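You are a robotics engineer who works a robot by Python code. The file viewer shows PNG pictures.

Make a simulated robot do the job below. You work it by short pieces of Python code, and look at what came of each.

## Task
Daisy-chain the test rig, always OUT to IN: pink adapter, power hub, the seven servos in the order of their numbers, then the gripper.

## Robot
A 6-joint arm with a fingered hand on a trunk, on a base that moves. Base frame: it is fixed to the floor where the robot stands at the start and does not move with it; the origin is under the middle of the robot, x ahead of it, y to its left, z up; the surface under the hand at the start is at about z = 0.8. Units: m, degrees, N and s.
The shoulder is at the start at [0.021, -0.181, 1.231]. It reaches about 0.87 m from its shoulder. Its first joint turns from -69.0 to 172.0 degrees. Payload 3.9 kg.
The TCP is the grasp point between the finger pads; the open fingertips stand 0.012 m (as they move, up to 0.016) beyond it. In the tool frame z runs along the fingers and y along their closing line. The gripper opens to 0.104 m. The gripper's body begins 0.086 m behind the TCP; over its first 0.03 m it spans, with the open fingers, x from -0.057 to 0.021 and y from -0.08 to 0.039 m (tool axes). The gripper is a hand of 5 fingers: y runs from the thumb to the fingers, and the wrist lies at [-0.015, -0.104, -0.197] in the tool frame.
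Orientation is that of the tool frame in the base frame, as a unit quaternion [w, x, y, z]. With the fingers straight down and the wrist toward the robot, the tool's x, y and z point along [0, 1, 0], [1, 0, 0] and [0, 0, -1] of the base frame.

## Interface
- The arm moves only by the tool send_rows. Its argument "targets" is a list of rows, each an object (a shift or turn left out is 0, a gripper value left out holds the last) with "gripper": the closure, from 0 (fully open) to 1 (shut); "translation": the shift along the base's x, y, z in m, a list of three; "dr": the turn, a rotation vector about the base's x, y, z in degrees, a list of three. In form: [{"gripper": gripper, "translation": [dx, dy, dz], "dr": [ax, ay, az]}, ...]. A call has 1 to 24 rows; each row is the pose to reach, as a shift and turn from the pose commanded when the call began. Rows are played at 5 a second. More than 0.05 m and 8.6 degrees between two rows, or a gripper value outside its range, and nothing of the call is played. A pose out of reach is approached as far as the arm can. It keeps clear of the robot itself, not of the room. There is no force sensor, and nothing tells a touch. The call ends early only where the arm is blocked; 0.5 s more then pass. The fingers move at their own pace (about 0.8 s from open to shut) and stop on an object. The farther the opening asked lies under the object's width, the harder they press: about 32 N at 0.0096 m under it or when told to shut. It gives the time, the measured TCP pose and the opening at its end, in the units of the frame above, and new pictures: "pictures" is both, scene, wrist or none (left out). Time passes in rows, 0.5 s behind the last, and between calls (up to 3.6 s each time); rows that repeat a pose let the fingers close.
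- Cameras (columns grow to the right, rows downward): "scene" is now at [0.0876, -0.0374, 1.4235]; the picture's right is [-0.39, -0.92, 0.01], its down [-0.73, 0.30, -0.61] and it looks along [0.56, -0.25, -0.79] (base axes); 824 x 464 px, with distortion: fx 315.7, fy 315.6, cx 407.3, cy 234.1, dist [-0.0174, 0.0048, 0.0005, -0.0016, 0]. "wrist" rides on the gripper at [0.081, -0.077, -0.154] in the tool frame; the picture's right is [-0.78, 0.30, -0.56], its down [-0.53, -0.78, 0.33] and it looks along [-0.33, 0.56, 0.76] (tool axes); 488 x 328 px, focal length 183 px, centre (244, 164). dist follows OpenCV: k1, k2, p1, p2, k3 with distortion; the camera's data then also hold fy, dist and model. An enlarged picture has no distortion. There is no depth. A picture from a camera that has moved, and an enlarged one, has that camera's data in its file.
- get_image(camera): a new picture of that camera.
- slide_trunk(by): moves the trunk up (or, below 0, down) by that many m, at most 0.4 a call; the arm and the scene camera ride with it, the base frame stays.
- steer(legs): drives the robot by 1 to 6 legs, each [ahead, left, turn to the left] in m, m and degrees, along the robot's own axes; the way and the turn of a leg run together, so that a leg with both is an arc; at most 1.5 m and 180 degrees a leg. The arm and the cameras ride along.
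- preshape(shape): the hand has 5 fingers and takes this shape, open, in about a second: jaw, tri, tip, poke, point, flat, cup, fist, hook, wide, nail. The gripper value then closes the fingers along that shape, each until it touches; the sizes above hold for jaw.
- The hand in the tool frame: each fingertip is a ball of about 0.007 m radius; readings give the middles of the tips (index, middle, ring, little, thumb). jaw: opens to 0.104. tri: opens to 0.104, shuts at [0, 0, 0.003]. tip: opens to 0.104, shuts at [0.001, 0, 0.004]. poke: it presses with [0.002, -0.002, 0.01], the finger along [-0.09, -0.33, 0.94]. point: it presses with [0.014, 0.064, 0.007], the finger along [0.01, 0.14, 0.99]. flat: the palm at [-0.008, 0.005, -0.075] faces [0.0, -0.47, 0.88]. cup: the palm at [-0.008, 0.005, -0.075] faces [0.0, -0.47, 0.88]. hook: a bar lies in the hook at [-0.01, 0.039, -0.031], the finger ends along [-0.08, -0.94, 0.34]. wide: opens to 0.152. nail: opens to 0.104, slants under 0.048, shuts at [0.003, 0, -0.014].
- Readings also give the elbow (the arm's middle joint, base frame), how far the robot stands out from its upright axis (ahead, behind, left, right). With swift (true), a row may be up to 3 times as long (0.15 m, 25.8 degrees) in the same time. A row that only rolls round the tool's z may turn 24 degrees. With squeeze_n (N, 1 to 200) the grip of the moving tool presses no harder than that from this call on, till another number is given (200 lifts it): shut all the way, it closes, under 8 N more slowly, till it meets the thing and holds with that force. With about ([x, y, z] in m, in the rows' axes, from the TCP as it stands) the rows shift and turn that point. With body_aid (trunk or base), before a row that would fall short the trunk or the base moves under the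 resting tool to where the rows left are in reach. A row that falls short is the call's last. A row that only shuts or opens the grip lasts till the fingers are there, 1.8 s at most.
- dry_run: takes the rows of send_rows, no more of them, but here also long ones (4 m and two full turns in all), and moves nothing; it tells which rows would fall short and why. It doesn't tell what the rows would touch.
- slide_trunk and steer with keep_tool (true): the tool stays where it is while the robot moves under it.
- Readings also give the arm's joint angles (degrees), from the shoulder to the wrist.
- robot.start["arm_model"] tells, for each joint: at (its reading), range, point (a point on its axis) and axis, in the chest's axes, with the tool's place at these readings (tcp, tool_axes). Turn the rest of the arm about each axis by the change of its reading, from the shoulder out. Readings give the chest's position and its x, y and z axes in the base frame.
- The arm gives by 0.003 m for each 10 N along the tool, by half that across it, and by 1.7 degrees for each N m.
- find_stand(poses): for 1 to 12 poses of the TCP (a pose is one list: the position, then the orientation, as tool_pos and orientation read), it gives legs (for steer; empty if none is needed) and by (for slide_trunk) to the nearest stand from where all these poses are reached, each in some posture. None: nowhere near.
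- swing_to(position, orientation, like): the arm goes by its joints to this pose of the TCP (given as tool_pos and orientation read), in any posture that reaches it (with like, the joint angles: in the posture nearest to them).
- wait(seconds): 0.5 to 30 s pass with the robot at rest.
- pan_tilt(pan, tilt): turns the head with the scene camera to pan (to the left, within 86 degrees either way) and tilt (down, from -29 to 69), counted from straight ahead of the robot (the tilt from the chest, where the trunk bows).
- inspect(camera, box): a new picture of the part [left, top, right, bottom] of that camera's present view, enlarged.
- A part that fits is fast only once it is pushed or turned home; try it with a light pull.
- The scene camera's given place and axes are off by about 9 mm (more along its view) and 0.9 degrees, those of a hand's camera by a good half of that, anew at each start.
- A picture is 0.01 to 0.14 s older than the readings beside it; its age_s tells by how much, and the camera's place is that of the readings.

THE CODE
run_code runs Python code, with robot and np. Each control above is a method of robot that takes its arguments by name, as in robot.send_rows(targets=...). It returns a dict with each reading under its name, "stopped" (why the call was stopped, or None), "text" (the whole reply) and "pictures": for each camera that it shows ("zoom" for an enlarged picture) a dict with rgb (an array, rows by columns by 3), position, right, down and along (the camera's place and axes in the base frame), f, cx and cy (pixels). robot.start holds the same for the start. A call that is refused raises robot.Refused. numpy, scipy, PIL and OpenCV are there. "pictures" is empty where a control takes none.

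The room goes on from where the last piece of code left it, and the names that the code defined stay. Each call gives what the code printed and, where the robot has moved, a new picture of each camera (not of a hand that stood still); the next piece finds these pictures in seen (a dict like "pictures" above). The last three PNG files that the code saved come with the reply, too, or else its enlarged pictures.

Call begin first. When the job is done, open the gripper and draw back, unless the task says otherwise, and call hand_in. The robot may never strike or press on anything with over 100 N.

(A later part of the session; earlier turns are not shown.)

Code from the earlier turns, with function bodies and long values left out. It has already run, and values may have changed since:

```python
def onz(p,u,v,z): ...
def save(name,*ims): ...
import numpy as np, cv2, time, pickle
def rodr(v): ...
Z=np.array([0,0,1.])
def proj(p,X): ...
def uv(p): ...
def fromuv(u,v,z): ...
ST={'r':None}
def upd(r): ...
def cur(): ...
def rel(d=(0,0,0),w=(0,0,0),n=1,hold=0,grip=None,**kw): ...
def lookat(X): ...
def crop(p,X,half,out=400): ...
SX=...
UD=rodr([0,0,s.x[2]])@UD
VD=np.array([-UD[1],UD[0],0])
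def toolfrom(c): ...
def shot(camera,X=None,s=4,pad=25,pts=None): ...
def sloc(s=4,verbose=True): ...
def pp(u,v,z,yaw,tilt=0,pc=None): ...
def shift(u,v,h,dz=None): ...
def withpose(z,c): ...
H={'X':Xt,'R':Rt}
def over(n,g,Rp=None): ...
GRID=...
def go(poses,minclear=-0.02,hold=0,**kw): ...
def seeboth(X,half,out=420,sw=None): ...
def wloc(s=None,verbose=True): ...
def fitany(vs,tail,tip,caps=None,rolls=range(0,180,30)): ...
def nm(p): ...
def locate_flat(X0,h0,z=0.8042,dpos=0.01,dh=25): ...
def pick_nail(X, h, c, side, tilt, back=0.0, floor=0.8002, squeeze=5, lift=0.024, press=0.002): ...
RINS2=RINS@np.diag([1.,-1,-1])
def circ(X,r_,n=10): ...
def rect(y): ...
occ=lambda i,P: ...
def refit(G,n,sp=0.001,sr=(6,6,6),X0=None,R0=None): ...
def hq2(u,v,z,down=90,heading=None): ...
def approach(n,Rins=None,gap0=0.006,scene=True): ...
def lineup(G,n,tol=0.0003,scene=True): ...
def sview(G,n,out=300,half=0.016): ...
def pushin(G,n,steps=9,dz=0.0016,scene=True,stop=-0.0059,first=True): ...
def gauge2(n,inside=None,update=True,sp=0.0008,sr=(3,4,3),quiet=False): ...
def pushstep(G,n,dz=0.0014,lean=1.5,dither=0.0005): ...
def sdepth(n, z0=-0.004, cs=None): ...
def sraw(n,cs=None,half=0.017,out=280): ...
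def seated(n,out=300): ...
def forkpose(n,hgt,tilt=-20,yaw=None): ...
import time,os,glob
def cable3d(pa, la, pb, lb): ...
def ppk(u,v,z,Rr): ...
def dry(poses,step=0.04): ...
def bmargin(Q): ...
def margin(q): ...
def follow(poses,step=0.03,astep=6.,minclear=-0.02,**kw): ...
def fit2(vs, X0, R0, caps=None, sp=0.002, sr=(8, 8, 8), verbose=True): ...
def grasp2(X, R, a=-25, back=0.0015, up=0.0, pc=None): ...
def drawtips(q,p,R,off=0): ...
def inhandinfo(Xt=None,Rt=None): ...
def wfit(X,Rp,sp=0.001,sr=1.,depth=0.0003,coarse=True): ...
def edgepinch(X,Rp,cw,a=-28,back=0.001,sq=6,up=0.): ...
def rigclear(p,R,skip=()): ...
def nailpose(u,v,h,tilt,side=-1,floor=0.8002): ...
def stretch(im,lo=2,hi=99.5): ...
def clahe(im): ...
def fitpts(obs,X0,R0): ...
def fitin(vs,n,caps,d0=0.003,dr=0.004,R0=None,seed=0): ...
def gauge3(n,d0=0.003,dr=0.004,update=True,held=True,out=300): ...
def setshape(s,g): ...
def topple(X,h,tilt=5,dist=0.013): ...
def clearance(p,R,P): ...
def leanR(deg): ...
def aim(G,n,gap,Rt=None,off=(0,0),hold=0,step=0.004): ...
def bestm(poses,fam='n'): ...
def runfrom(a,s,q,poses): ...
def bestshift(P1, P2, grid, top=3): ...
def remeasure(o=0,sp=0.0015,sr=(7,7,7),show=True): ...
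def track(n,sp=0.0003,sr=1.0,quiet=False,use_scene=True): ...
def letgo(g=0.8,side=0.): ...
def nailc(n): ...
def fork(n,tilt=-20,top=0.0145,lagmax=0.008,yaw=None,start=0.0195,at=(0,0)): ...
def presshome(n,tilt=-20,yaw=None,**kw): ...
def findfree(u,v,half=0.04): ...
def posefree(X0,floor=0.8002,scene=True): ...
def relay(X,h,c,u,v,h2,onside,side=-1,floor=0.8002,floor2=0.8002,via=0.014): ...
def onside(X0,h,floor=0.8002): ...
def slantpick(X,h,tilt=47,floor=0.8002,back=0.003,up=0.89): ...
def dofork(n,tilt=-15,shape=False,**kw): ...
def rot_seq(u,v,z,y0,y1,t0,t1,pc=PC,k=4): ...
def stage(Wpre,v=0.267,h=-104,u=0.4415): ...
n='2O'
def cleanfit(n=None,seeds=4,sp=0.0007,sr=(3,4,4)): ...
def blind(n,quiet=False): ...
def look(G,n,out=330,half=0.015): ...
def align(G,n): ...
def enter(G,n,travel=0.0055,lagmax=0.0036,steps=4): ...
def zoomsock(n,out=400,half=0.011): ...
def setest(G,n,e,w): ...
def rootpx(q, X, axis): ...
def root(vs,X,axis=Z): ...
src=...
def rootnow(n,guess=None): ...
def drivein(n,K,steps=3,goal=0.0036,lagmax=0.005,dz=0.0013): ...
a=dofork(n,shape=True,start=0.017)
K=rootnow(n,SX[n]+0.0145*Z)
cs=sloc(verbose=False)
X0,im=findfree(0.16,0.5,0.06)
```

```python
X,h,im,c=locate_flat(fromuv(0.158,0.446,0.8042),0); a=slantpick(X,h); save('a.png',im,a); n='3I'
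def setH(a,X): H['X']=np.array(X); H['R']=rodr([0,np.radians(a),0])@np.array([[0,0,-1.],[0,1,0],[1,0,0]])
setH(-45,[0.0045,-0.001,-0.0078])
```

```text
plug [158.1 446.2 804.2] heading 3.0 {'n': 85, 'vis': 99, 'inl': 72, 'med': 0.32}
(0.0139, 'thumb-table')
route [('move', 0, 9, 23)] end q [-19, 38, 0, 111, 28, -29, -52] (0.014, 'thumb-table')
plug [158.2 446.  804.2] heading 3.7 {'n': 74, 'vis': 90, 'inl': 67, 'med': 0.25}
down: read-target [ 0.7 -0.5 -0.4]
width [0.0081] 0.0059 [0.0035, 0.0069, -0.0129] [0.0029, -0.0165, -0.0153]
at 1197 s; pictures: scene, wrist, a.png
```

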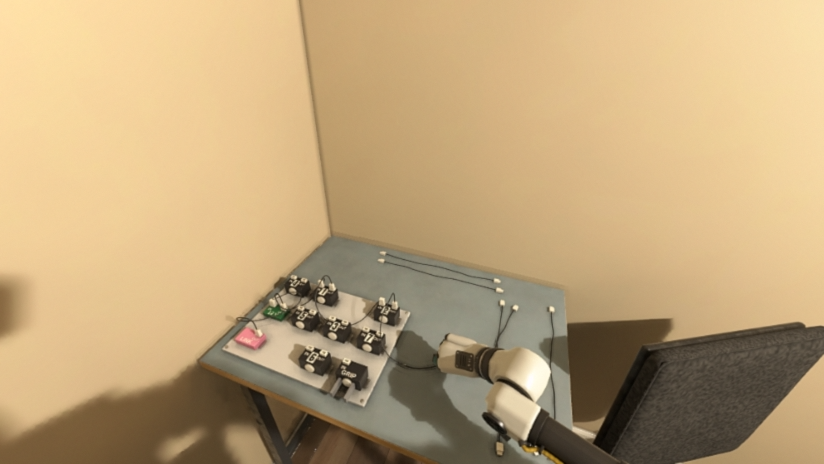

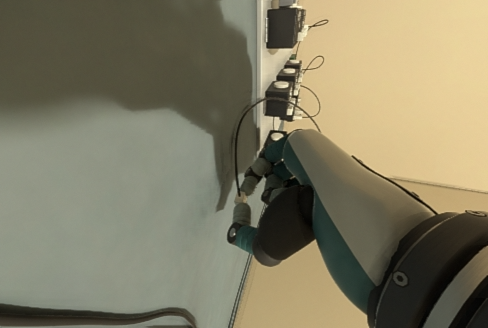

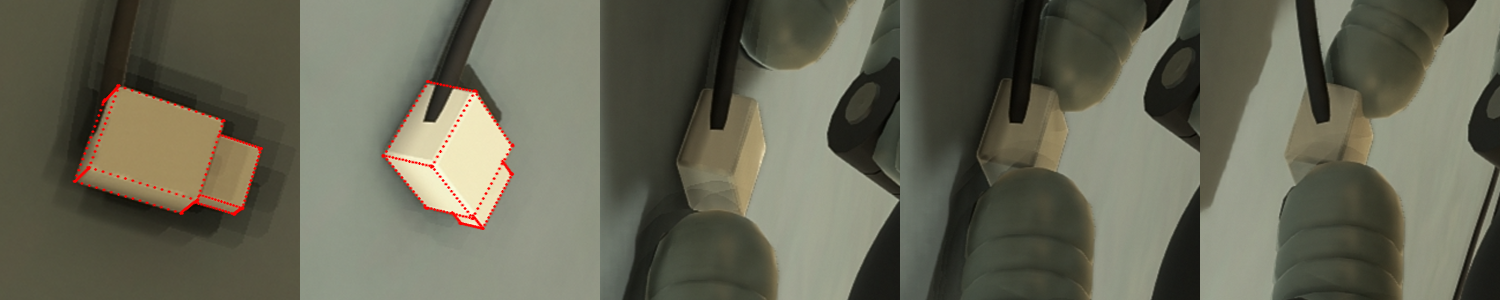

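```python
W=[(cur()[0]+0.06*Z,cur()[1]),pp(0.1,0.5,1.02,172,20),pp(-0.02,0.6,1.08,165,10),pp(-0.13,0.62,1.02,165,0),pp(-0.135,0.56,0.94,169,-15)]
go(W,m0=14,hold=2); print(ST['r']['grip_width']); lookat(SX[n]+0.04*VD)
S=bestshift([],[over(n,0.02,RINS2),over(n,-0.004,RINS2),forkpose(n,0.06,-15),forkpose(n,0.005,-15)],[g for g in GRID if g[3]<0.05 and g[0]<0.25],6)
save('b.png',*[c['rgb'] for c in seeboth(fromuv(-0.1,0.48,0.86),0.15,600)])
```

```text
route [('move', 0, 15, 16), ('shift', (0.24, -0.04, 60.0, 0.1)), ('move', 15, 23, 36)] end q [40, 34, 0, 51, 60, -75, -38] (0.057, 'thumb-table')
stand (0.244, -0.042, 59.8) 0.098 tool moved mm [-1.4 -0.5  0.7] J [11.0, 63.7, 0.0, 97.8, 63.3, -66.4, -10.4]
0.0048
first 99 (0.24, -0.04, 60.0, 0.01) shift 30 after 30 end 37 [22, 29, 0, 90, 53, -78, -12]
first 99 (0.24, -0.04, 70.0, 0.01) shift 32 after 40 end 46 [4, 50, 0, 98, 66, -61, -1]
first 99 (0.08, -0.04, 50.0, 0.01) shift 32 after 29 end 35 [5, 40, 0, 109, 65, -74, -11]
first 99 (0.24, -0.08, 70.0, 0.01) shift 20 after 36 end 53 [8, 52, 0, 90, 72, -62, -8]
first 99 (0.2, -0.04, 60.0, 0.01) shift 32 after 33 end 40 [14, 36, 0, 98, 58, -75, -9]
first 99 (0.12, -0.08, 60.0, 0.01) shift 33 after 29 end 42 [-3, 58, 0, 102, 78, -57, -10]
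at 1211 s; pictures: scene, wrist, b.png
```

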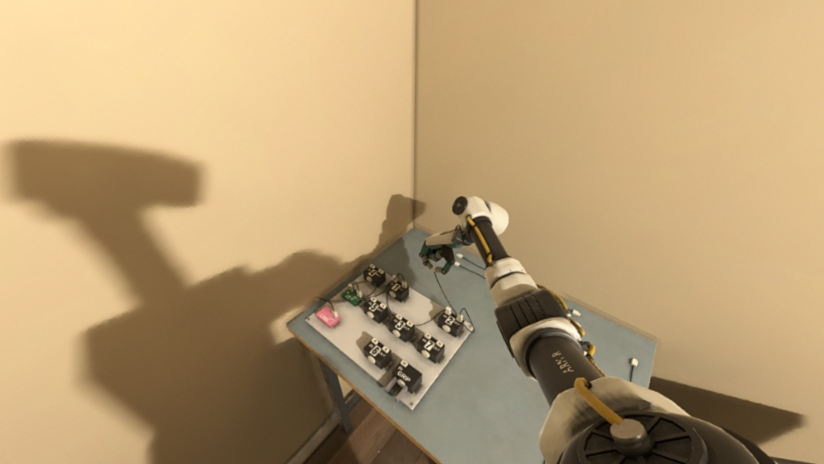

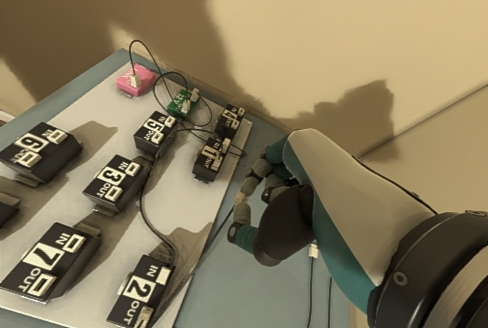

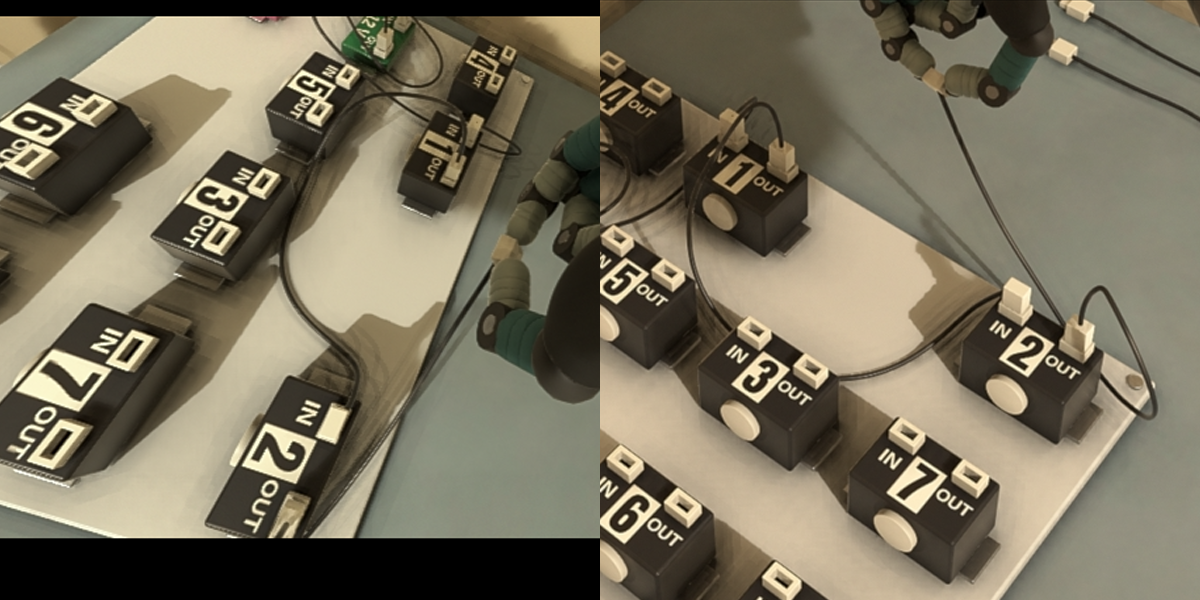

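```python
shift(0.12,-0.07,58,-0.02); follow([pp(-0.145,0.48,0.91,169,-35),over(n,0.02,RINS2)],step=0.02,hold=2); lookat(SX[n]+0.02*VD)
G=remeasure(); save('a.png',G['im']); save('b.png',*[c['rgb'] for c in seeboth(SX[n]+0.02*Z+0.04*VD+0.05*UD,0.12,500)])
```

```text
stand (0.114, -0.066, 58.4) -0.018 tool moved mm [-2.1 -1.3  4.6] J [17.8, 66.1, 0.0, 85.4, 92.3, -73.9, -20.8]
{'n': 94, 'vis': 112, 'inl': 79, 'med': 0.23}
in tool [ 3.6 -2.6 -6.3] a -50.7 yaw -0.1 roll -4.5 | tips in plug frame [-4.1  9.4  4.2] [ -4.5 -12.5   7.5] w 0.0048
at 1221 s; pictures: scene, wrist, a.png, b.png
```

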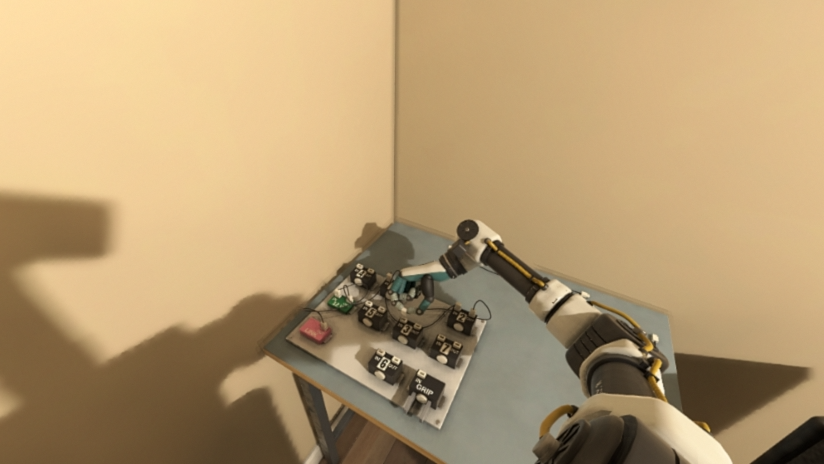

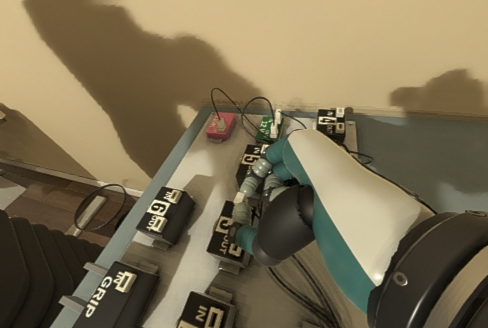

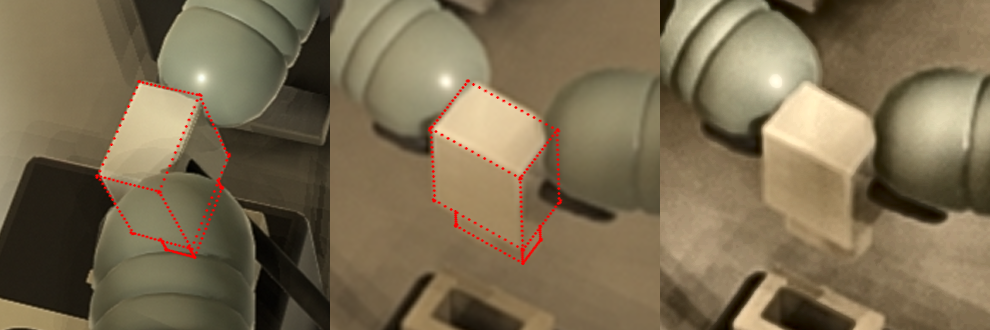

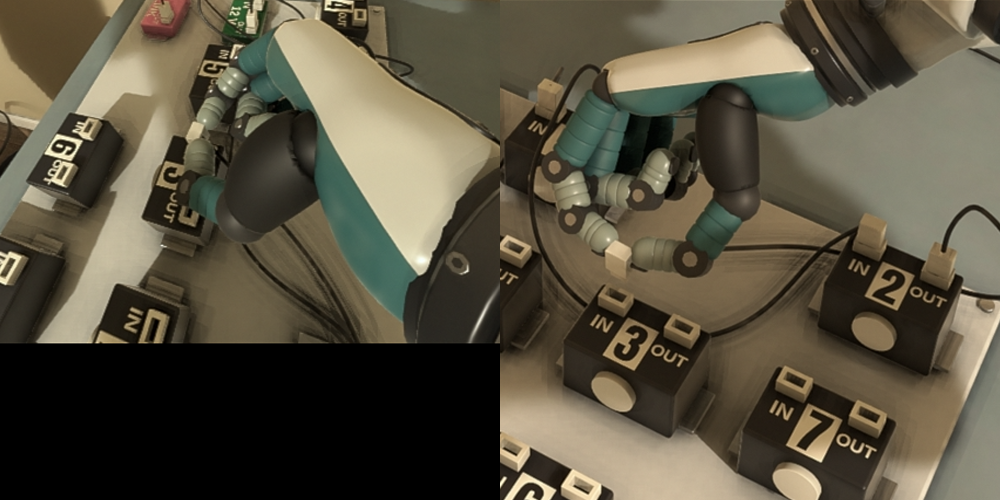

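```python
src='''
def drivein3(n,G,steps=4,goal=0.0035,lagmax=0.0045,dz=0.0013):
    ims=[]
    def pcz(G): f=np.array(ST['r']['fingertips']); return uv(G['p']+G['R']@(f[0]+f[4])/2-SX[n])[2]
    for k in range(steps):
        top=uv(G['X']-G['Rp']@[0.007,0,0]-SX[n]); d=np.clip(-0.55*top,-0.001,0.001); z0=pcz(G); rel(d[0]*UD+d[1]*VD-dz*Z,n=2)
        G=gauge3(n,d0=G['d']+0.0007,dr=0.003,update=False); H['lag']+=dz-(z0-pcz(G)); print('     lag %.1f'%(H['lag']*1000)); ims.append(clahe(sview(G,n,260)))
        if G['d']>goal or H['lag']>lagmax or pcz(G)<0.0095 or G['q']<0.5: break
    G['seq']=np.concatenate(ims,1); return G
'''
open('lib43.py','w').write(src); exec(src)
aim(G,n,0.009,leanR(2.0),step=0.008,hold=1); G=cleanfit(n,seeds=3,sp=0.0005,sr=(2,3,2)); save('c.png',G['im'])
G=align(G,n); G=track(n); b=G['im']
if np.abs(G['e'][:2]).max()>0.0005: G=align(dict(blind(n)),n)
G=enter(G,n,steps=1); s=G['seq']
if G['d']>0.0008 and G['q']>0.55: G=drivein3(n,G); s=np.concatenate([s,G['seq']],1)
save('a.png',s); save('b.png',b,G['im'])
```

```text
0.74 [-0.79  0.49  8.66] [ 0.4 -1.4 -0. ] {'n': 105, 'vis': 117, 'inl': 92, 'med': 0.16}
  0.74 [-0.79  0.49  8.66] [ 0.4 -1.4 -0. ] {'n': 105, 'vis': 117, 'inl': 92, 'med': 0.16}
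  0.74 [-0.79  0.49  8.66] [ 0.4 -1.4 -0. ] {'n': 105, 'vis': 117, 'inl': 92, 'med': 0.16}
in tool [ 3.8 -2.6 -6.4] a -49.2 yaw -1.2 roll -4.5 | tips in plug frame [-4.2  9.3  4.2] [ -4.2 -12.5   7.5] w 0.0048
3I nose [-0.21  0.12  2.78] rot [ 0.3 -1.4 -0.1] (12, 0.09)
3I nose [0.26 0.18 1.13] rot [ 0.3 -1.4 -0.1] (12, 0.07)
3I nose [0.3  0.2  1.31] rot [ 0.1 -1.5 -0.3] loc [11, 25] q 0.77 slip [-0.2 -0.   0.1] [ 0.2  0.2 -0.1]
3I nose [ 0.15 -0.2   0.4 ] rot [ 0.2 -1.5 -0.2] (12, 0.07)
      lag 1.8
3I nose [ 0.53  0.08 -1.05] rot [ 0.2 -1.5 -0.2] (12, 0.06)
      lag 1.9
3I depth 1.0 rot [ 2.6 -2.5 -1.9] q 0.77 w 0.0033 pinch [ 1.2  5.5 16.2]
3I depth 1.3 rot [ 1.9 -2.8 -1.6] q 0.69 w 0.0031 pinch [ 1.2  5.7 16. ]
     lag 2.9
3I depth 1.9 rot [ 0.9 -3.5 -1.4] q 0.73 w 0.0031 pinch [ 0.7  5.5 15.3]
     lag 3.5
3I depth 2.5 rot [-1.6 -3.1 -1.2] q 0.74 w 0.0032 pinch [ 0.9  5.8 13.9]
     lag 3.4
3I depth 2.4 rot [-1.6 -2.9 -1.2] q 0.78 w 0.0032 pinch [ 0.9  5.8 13.8]
     lag 4.7
at 1229 s; pictures: scene, wrist, c.png, a.png, b.png
```

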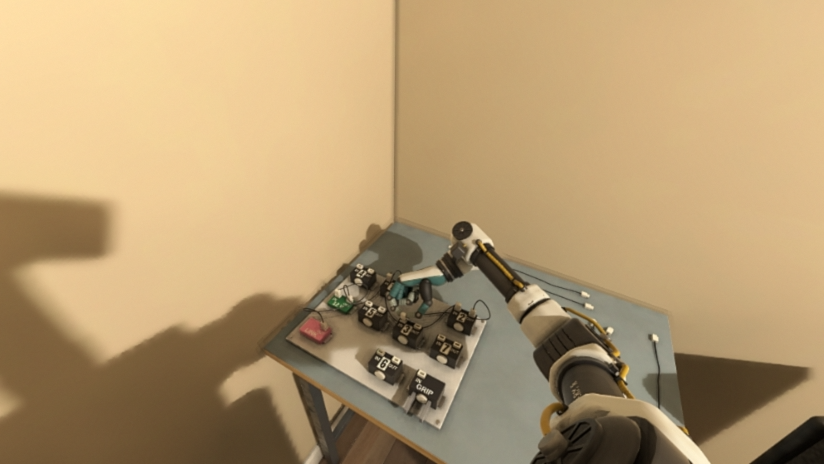

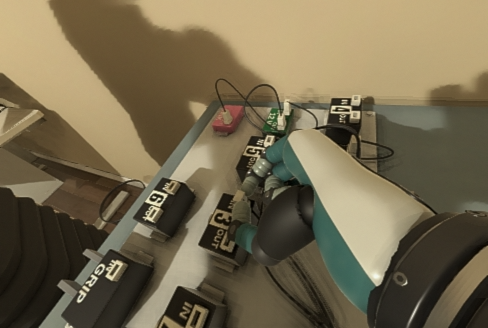

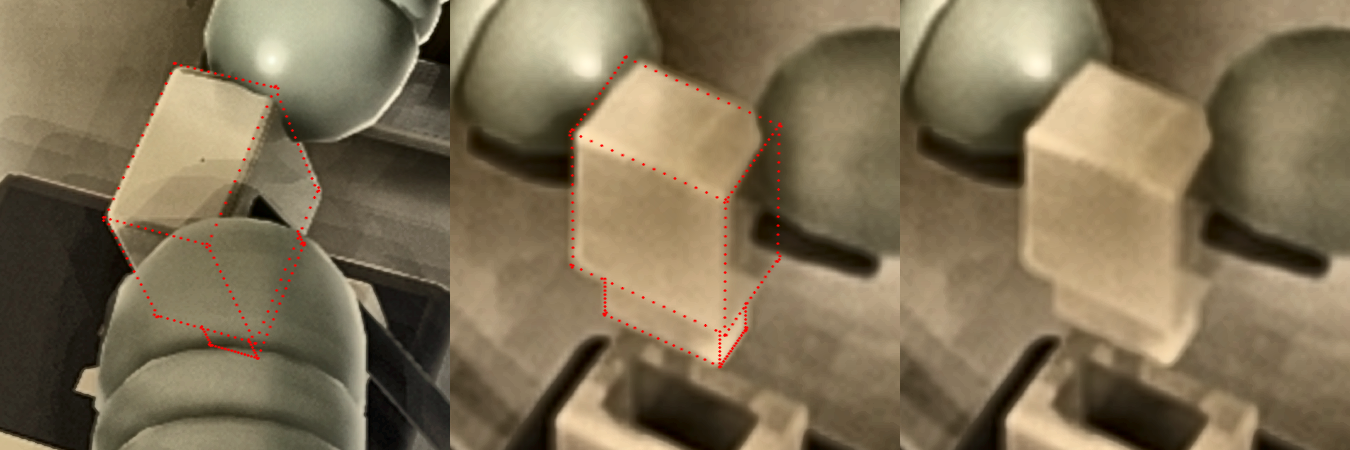

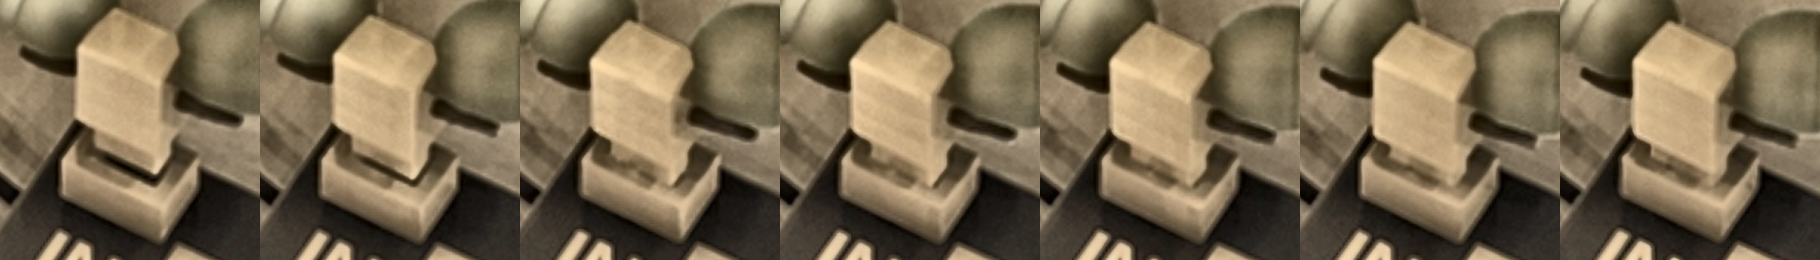

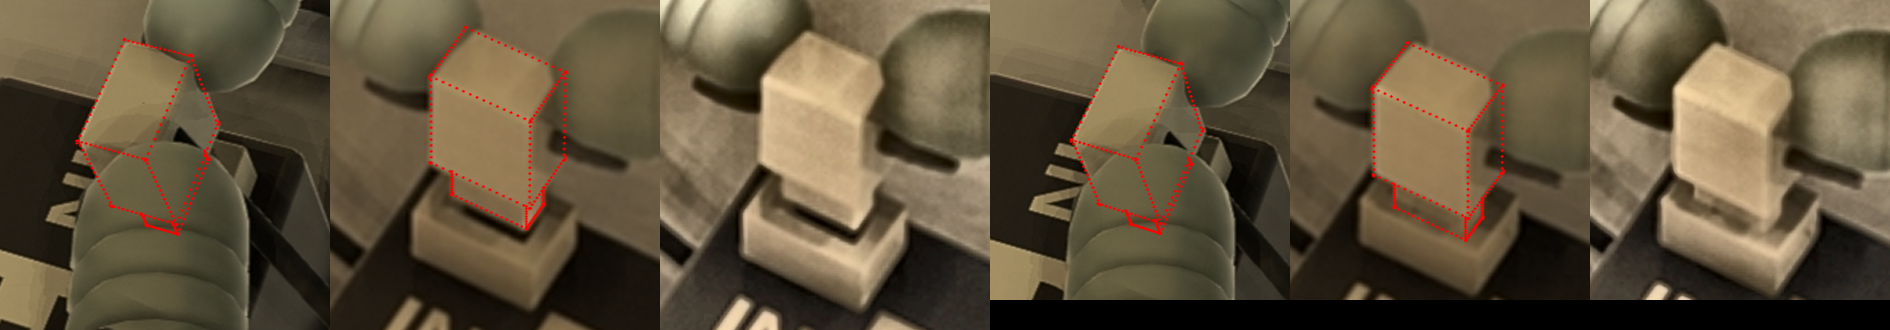

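```python
a=seeboth(SX[n]+0.02*Z+0.06*VD+0.02*UD,0.11,700); save('a.png',a[1]['rgb'],a[0]['rgb'])
f=np.array(ST['r']['fingertips']); print([np.round(uv(G['p']+G['R']@x)*1000,1) for x in f],f)
```

```text
[array([-160.4,  433.7,  864. ]), array([-153.9,  475.8,  884.3]), array([-152.9,  492.4,  876.3]), array([-152.2,  503.6,  871.2]), array([-139.6,  436.5,  865.2])] [[ 0.0042  0.0068 -0.0122]
 [-0.0078 -0.003  -0.0568]
 [-0.0246 -0.0053 -0.0639]
 [-0.0358 -0.0069 -0.0689]
 [ 0.0043 -0.0142 -0.0138]]
at 1229 s; pictures: a.png
```

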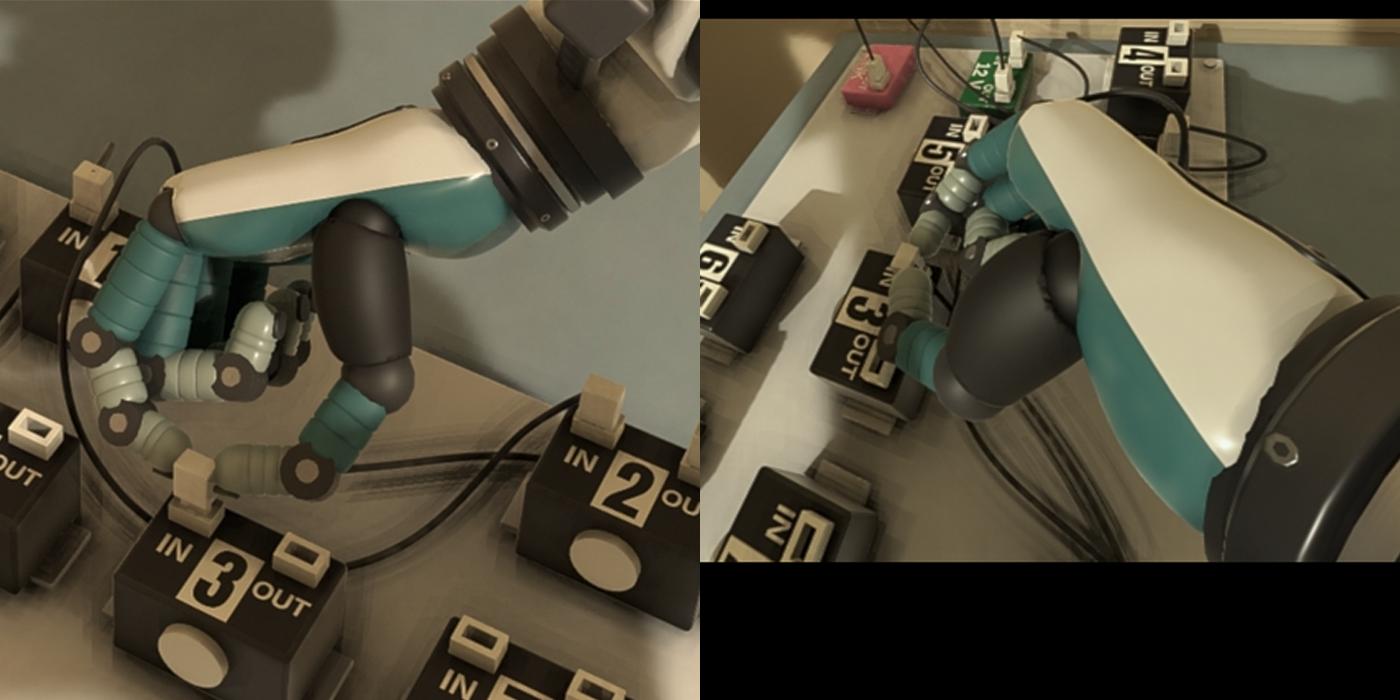

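```python
z0=G['p'][2]
upd(robot.send_rows(targets=[{'translation':(a*UD+b*VD).tolist()} for a,b in ((0.0008,-0.0012),(0.0016,0.0006),(0.0012,-0.0005))]))
G=gauge3(n,d0=0.003,dr=0.003,update=False); H['lag']-=z0-G['p'][2]; print(H['lag']); save('a.png',G['im'])
```

```text
3I depth 2.7 rot [-0.9 -1.6 -1.9] q 0.79 w 0.0036 pinch [ 1.7  6.  13.5]
0.004406909792738726
at 1229 s; pictures: scene, wrist, a.png
```

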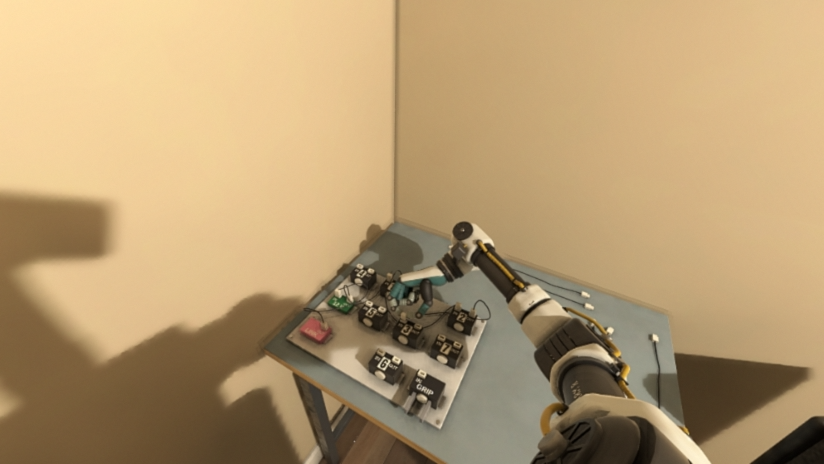

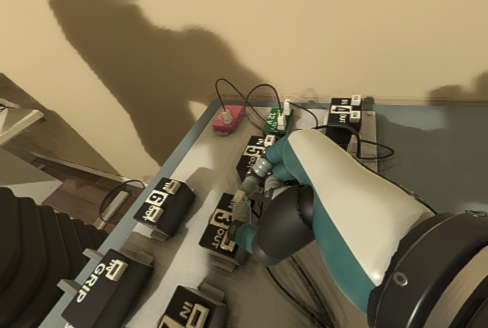

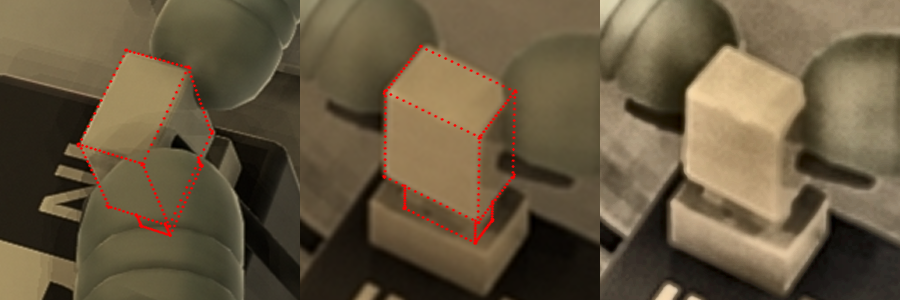

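```python
G=drivein3(n,G,steps=3,goal=0.0036,lagmax=0.007); save('a.png',G['seq'],G['im'])
```

```text
3I depth 3.1 rot [-0.9 -1.4 -1.7] q 0.80 w 0.0038 pinch [ 1.9  6.  13. ]
     lag 5.2
3I depth 4.0 rot [-0.4 -0.6 -1.7] q 0.74 w 0.0039 pinch [ 1.4  6.7 12.1]
     lag 5.7
at 1231 s; pictures: scene, wrist, a.png
```

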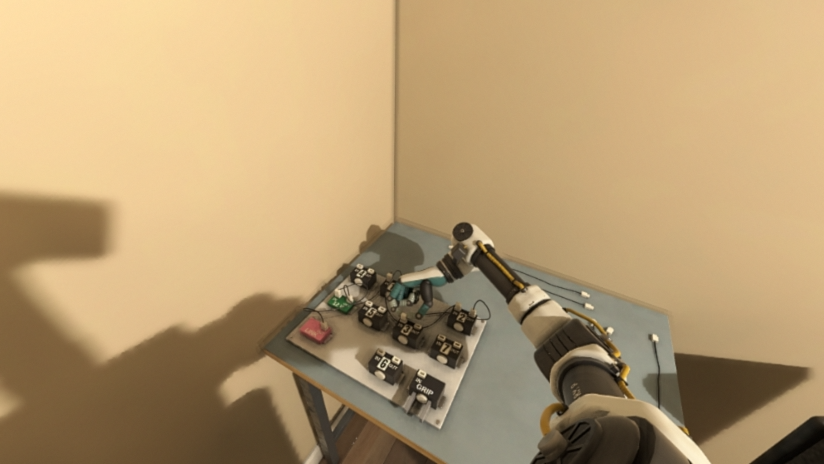

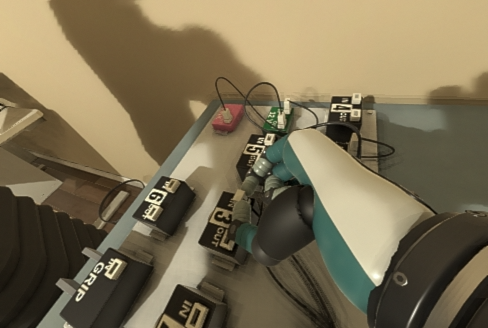

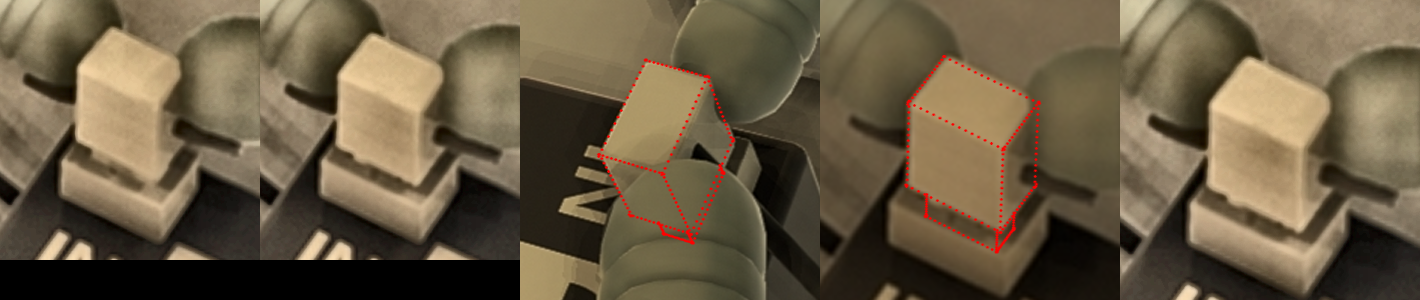

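```python
import inspect, time
import ast
defs={}
for i in range(44):
    s=open(f'lib{i}.py').read()
    try:
        t=ast.parse(s)
    except Exception as e:
        print(i,'parse err'); continue
    for nd in t.body:
        if isinstance(nd,ast.FunctionDef):
            defs[nd.name]=(i,ast.get_source_segment(s,nd))
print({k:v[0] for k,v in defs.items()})
def src(*names):
    for n_ in names:
        if n_ in defs: print(f'# lib{defs[n_][0]}\n'+defs[n_][1]+'\n')
        else: print(n_,'not in libs')
src('letgo','gauge3','dofork','drivein3','drivein','rootnow','fork','presshome')
```

```text
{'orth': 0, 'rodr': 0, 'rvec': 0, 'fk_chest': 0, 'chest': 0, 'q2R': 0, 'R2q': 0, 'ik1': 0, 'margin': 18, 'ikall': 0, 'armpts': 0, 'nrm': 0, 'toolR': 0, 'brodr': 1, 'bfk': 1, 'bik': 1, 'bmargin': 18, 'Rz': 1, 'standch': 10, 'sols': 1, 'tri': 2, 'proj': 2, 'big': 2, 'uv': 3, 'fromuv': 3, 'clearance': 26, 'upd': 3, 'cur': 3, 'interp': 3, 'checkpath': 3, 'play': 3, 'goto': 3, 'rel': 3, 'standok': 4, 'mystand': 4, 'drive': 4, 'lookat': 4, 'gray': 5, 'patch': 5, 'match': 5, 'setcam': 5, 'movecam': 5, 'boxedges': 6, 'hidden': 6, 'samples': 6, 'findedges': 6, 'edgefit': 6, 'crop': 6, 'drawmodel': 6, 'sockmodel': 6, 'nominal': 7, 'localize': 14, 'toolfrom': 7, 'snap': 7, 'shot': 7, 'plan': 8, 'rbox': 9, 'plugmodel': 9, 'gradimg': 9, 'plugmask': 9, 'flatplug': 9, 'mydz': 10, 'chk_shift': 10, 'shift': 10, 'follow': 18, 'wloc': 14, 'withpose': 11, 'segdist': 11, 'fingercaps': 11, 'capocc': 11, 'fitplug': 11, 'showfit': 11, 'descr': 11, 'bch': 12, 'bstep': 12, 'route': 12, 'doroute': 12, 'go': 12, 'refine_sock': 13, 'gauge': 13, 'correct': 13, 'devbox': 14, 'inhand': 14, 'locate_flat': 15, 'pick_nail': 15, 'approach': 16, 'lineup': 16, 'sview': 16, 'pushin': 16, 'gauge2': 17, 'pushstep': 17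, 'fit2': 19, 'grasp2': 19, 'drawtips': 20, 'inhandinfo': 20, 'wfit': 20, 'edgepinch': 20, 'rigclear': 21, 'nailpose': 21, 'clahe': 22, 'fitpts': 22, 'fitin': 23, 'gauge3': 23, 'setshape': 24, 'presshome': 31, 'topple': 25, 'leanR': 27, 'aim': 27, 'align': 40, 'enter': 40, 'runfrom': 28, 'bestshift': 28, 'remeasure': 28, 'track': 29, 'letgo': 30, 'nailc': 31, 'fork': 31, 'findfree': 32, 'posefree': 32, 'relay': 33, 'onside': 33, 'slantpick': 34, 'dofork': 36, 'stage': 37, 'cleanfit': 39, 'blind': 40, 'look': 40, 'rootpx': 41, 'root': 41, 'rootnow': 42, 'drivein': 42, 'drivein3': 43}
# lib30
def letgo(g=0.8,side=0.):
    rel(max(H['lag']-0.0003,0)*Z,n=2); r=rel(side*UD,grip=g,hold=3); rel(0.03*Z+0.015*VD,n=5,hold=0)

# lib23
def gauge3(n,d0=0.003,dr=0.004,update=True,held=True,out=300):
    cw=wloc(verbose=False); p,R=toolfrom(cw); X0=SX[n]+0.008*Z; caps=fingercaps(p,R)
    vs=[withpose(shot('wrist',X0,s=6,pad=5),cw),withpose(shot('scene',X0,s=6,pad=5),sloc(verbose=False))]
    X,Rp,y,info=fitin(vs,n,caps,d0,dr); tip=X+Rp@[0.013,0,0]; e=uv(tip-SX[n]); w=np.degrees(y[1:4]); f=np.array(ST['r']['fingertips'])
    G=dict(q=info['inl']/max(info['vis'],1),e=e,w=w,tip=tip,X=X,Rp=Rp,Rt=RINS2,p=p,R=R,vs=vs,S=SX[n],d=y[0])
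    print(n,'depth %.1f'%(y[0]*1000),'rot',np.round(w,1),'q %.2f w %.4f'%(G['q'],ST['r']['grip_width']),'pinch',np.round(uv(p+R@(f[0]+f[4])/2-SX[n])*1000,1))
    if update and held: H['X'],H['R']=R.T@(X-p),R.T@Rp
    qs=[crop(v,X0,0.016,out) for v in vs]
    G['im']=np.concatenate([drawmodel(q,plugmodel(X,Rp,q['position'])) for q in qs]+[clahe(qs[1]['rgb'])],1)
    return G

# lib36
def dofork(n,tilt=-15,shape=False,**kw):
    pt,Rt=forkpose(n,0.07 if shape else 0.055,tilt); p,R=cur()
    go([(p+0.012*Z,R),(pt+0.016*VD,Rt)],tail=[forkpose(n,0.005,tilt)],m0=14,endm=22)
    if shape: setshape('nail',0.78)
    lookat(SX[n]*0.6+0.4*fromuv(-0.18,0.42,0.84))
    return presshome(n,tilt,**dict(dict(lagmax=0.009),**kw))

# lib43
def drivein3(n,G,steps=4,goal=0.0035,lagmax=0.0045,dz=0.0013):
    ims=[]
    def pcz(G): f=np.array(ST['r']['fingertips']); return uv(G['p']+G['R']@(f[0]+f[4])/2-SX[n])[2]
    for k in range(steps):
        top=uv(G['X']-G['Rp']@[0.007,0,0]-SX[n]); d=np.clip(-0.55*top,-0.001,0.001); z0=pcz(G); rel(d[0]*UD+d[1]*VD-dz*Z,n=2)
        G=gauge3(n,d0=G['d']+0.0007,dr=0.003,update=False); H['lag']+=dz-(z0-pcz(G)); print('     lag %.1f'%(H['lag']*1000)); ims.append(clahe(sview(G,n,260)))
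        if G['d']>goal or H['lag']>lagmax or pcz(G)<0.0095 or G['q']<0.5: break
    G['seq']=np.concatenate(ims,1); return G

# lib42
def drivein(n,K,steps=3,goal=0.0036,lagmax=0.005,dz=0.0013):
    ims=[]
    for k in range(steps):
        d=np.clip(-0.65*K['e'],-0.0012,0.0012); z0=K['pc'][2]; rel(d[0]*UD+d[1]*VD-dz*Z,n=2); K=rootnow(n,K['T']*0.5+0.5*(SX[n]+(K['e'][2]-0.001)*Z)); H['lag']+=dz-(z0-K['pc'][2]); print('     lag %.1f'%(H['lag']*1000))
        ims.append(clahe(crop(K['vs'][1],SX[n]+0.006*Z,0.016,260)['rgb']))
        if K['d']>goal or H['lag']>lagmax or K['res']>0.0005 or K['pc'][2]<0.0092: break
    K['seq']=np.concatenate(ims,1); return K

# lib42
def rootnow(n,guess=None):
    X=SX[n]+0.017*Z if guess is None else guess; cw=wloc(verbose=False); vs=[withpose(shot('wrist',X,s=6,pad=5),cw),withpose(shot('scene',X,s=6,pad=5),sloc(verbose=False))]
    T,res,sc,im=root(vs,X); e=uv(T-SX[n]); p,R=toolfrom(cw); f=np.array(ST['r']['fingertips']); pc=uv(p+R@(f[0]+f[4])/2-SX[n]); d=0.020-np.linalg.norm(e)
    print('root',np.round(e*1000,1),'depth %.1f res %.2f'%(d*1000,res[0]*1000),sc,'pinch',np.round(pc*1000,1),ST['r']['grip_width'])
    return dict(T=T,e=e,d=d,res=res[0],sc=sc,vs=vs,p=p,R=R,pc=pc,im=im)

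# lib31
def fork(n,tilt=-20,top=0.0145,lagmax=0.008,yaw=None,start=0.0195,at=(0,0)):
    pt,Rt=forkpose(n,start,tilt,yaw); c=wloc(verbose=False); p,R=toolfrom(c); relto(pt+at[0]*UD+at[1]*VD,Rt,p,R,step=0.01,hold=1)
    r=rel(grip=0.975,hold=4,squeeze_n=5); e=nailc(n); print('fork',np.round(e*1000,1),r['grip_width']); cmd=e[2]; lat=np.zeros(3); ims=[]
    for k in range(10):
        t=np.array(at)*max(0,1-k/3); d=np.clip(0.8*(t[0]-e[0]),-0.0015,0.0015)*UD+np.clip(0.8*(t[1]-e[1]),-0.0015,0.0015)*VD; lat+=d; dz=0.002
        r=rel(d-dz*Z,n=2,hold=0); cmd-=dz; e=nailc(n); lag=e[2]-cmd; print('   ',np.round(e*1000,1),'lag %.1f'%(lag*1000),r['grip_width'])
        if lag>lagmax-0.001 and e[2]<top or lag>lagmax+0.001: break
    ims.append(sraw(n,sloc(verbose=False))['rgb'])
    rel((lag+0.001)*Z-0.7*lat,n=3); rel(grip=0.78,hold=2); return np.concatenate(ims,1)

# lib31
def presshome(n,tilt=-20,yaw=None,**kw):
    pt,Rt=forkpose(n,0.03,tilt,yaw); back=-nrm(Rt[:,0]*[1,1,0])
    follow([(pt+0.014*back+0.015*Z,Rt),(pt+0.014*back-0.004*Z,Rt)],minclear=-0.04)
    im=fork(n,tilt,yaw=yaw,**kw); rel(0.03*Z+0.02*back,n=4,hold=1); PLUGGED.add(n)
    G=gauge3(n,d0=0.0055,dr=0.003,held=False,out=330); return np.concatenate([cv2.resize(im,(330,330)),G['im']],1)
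at 1231 s; pictures: none, as the robot has not moved
```

```python
src('locate_flat','pick_nail','stage','edgepinch','fit2','aim','align','enter','cleanfit','blind','look','remeasure','findfree','relay','onside','topple','slantpick','bestshift','nailpose','rigclear')
```

```text
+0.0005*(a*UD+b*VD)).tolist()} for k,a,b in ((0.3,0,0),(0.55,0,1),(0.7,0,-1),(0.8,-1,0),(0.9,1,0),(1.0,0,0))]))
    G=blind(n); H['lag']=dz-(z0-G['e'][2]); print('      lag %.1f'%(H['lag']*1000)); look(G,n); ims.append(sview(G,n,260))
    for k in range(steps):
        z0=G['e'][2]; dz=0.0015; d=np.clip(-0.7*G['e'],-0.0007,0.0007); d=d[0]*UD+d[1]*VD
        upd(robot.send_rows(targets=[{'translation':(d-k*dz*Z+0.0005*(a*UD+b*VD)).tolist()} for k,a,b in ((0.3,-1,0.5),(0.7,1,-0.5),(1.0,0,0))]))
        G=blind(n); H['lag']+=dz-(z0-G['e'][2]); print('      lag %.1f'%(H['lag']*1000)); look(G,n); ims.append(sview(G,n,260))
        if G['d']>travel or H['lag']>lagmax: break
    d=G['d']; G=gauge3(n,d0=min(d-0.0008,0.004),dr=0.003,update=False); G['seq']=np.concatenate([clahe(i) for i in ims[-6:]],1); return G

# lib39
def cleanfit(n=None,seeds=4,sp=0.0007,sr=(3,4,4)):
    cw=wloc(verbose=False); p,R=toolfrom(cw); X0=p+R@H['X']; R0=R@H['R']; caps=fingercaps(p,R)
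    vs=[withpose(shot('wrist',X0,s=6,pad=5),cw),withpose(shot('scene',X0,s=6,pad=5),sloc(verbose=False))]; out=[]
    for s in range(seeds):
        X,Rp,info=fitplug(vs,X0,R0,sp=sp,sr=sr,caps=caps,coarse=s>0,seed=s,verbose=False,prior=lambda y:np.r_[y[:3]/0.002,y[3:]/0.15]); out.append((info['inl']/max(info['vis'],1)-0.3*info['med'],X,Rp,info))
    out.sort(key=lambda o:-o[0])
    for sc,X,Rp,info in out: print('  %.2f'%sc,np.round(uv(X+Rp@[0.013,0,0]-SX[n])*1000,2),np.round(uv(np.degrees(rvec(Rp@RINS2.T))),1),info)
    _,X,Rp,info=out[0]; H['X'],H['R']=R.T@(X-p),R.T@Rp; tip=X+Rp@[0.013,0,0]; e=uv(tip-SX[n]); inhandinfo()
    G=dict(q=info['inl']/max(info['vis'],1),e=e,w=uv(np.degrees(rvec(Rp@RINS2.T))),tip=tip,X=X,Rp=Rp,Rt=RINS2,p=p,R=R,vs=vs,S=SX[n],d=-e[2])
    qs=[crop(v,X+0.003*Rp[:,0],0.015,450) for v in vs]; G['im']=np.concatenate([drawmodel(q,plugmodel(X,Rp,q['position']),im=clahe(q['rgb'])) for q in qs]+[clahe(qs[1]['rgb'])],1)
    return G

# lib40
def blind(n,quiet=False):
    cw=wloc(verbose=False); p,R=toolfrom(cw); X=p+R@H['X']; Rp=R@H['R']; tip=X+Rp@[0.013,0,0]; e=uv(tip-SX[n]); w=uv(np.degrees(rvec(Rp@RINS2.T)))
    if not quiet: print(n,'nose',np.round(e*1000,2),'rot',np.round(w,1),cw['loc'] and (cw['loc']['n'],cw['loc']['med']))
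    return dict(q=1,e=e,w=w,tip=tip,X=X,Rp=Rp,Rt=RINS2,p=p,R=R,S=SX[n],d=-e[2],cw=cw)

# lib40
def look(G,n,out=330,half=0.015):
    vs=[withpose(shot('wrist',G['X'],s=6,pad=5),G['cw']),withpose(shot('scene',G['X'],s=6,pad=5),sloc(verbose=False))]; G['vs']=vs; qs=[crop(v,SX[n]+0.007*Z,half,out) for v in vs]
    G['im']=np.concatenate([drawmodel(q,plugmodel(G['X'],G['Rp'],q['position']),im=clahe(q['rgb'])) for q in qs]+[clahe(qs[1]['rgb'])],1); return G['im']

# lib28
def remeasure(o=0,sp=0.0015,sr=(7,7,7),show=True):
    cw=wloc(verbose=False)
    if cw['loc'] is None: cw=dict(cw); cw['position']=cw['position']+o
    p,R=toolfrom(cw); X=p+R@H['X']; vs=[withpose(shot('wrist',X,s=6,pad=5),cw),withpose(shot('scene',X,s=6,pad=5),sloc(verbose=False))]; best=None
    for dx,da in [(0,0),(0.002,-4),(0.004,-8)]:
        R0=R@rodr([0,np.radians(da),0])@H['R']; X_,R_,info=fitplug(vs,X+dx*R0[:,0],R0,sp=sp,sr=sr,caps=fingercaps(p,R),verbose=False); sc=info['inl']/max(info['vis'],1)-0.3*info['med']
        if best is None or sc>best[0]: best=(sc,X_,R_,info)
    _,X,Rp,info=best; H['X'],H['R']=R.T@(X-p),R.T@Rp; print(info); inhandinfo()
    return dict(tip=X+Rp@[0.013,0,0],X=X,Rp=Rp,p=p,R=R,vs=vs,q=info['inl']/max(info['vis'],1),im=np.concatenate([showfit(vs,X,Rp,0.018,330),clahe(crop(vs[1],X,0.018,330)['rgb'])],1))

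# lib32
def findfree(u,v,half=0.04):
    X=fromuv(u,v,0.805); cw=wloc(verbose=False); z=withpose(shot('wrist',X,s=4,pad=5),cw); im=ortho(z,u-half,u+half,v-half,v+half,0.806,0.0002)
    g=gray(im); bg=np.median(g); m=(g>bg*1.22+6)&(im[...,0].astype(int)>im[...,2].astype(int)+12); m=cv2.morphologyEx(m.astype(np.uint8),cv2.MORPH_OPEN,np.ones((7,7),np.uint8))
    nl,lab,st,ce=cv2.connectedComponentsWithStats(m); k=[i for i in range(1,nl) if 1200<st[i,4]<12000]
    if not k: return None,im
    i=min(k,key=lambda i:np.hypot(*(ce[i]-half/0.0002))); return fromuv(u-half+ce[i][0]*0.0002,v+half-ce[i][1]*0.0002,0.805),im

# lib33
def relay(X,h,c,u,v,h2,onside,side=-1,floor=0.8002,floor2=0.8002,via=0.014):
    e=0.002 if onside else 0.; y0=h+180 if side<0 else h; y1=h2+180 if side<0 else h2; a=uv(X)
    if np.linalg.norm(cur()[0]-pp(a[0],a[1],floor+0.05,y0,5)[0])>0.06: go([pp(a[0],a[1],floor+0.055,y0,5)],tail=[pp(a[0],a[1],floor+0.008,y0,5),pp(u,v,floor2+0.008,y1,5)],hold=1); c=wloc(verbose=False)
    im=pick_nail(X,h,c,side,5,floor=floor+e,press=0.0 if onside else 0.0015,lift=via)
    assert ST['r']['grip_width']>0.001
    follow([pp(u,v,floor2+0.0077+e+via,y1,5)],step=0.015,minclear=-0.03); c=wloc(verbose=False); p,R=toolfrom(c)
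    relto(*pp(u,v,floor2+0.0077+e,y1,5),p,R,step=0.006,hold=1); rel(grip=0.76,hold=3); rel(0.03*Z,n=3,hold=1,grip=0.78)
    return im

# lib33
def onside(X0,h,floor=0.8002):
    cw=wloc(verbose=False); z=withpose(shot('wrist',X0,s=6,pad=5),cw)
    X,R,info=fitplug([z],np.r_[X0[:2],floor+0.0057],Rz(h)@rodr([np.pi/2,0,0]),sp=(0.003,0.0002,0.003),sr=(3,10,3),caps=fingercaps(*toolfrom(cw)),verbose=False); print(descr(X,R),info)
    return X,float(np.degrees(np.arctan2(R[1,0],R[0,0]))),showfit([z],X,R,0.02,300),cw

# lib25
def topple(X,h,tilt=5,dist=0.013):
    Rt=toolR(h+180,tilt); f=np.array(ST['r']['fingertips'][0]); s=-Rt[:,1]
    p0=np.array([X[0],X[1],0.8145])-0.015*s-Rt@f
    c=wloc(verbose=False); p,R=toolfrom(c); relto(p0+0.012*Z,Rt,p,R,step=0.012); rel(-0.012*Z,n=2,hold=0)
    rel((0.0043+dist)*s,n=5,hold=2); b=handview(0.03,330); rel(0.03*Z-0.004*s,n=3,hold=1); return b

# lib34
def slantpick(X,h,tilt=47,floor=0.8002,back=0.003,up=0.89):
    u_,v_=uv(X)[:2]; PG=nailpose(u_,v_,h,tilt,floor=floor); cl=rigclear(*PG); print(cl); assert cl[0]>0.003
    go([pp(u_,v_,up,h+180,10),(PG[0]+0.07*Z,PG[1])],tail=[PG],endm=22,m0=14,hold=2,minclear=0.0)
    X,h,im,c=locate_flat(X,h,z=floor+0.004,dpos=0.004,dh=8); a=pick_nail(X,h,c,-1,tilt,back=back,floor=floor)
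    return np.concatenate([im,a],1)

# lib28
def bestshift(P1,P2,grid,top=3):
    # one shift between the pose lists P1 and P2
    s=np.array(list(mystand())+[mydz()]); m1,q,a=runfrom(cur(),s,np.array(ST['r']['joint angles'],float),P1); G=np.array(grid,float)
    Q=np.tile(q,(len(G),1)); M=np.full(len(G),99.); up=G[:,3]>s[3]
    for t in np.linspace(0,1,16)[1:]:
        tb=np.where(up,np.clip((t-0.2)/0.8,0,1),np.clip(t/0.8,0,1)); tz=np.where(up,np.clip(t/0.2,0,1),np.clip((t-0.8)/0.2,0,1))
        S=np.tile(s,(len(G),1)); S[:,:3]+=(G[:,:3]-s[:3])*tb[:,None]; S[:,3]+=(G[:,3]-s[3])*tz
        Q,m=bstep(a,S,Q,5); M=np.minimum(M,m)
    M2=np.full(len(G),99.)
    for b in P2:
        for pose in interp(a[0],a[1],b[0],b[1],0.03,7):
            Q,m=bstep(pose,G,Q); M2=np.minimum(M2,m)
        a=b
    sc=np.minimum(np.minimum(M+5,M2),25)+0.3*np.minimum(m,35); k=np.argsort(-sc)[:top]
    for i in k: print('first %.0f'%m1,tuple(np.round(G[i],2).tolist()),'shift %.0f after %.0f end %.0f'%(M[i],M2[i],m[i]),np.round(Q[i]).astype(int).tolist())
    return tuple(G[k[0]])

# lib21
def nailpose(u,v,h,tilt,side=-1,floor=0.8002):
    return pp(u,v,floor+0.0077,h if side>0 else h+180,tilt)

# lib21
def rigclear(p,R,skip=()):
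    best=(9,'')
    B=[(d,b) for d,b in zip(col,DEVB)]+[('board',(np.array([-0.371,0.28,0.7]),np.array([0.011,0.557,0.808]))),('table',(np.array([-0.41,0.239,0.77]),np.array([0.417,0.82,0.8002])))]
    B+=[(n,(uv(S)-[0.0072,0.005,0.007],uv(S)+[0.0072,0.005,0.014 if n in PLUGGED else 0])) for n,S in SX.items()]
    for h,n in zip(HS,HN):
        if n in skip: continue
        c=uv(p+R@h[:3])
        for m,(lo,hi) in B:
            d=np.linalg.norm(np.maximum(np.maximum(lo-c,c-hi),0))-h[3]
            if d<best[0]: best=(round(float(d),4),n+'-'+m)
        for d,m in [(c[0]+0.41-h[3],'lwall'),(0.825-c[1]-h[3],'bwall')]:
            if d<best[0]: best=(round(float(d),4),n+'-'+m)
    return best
at 1231 s; pictures: none, as the robot has not moved
```

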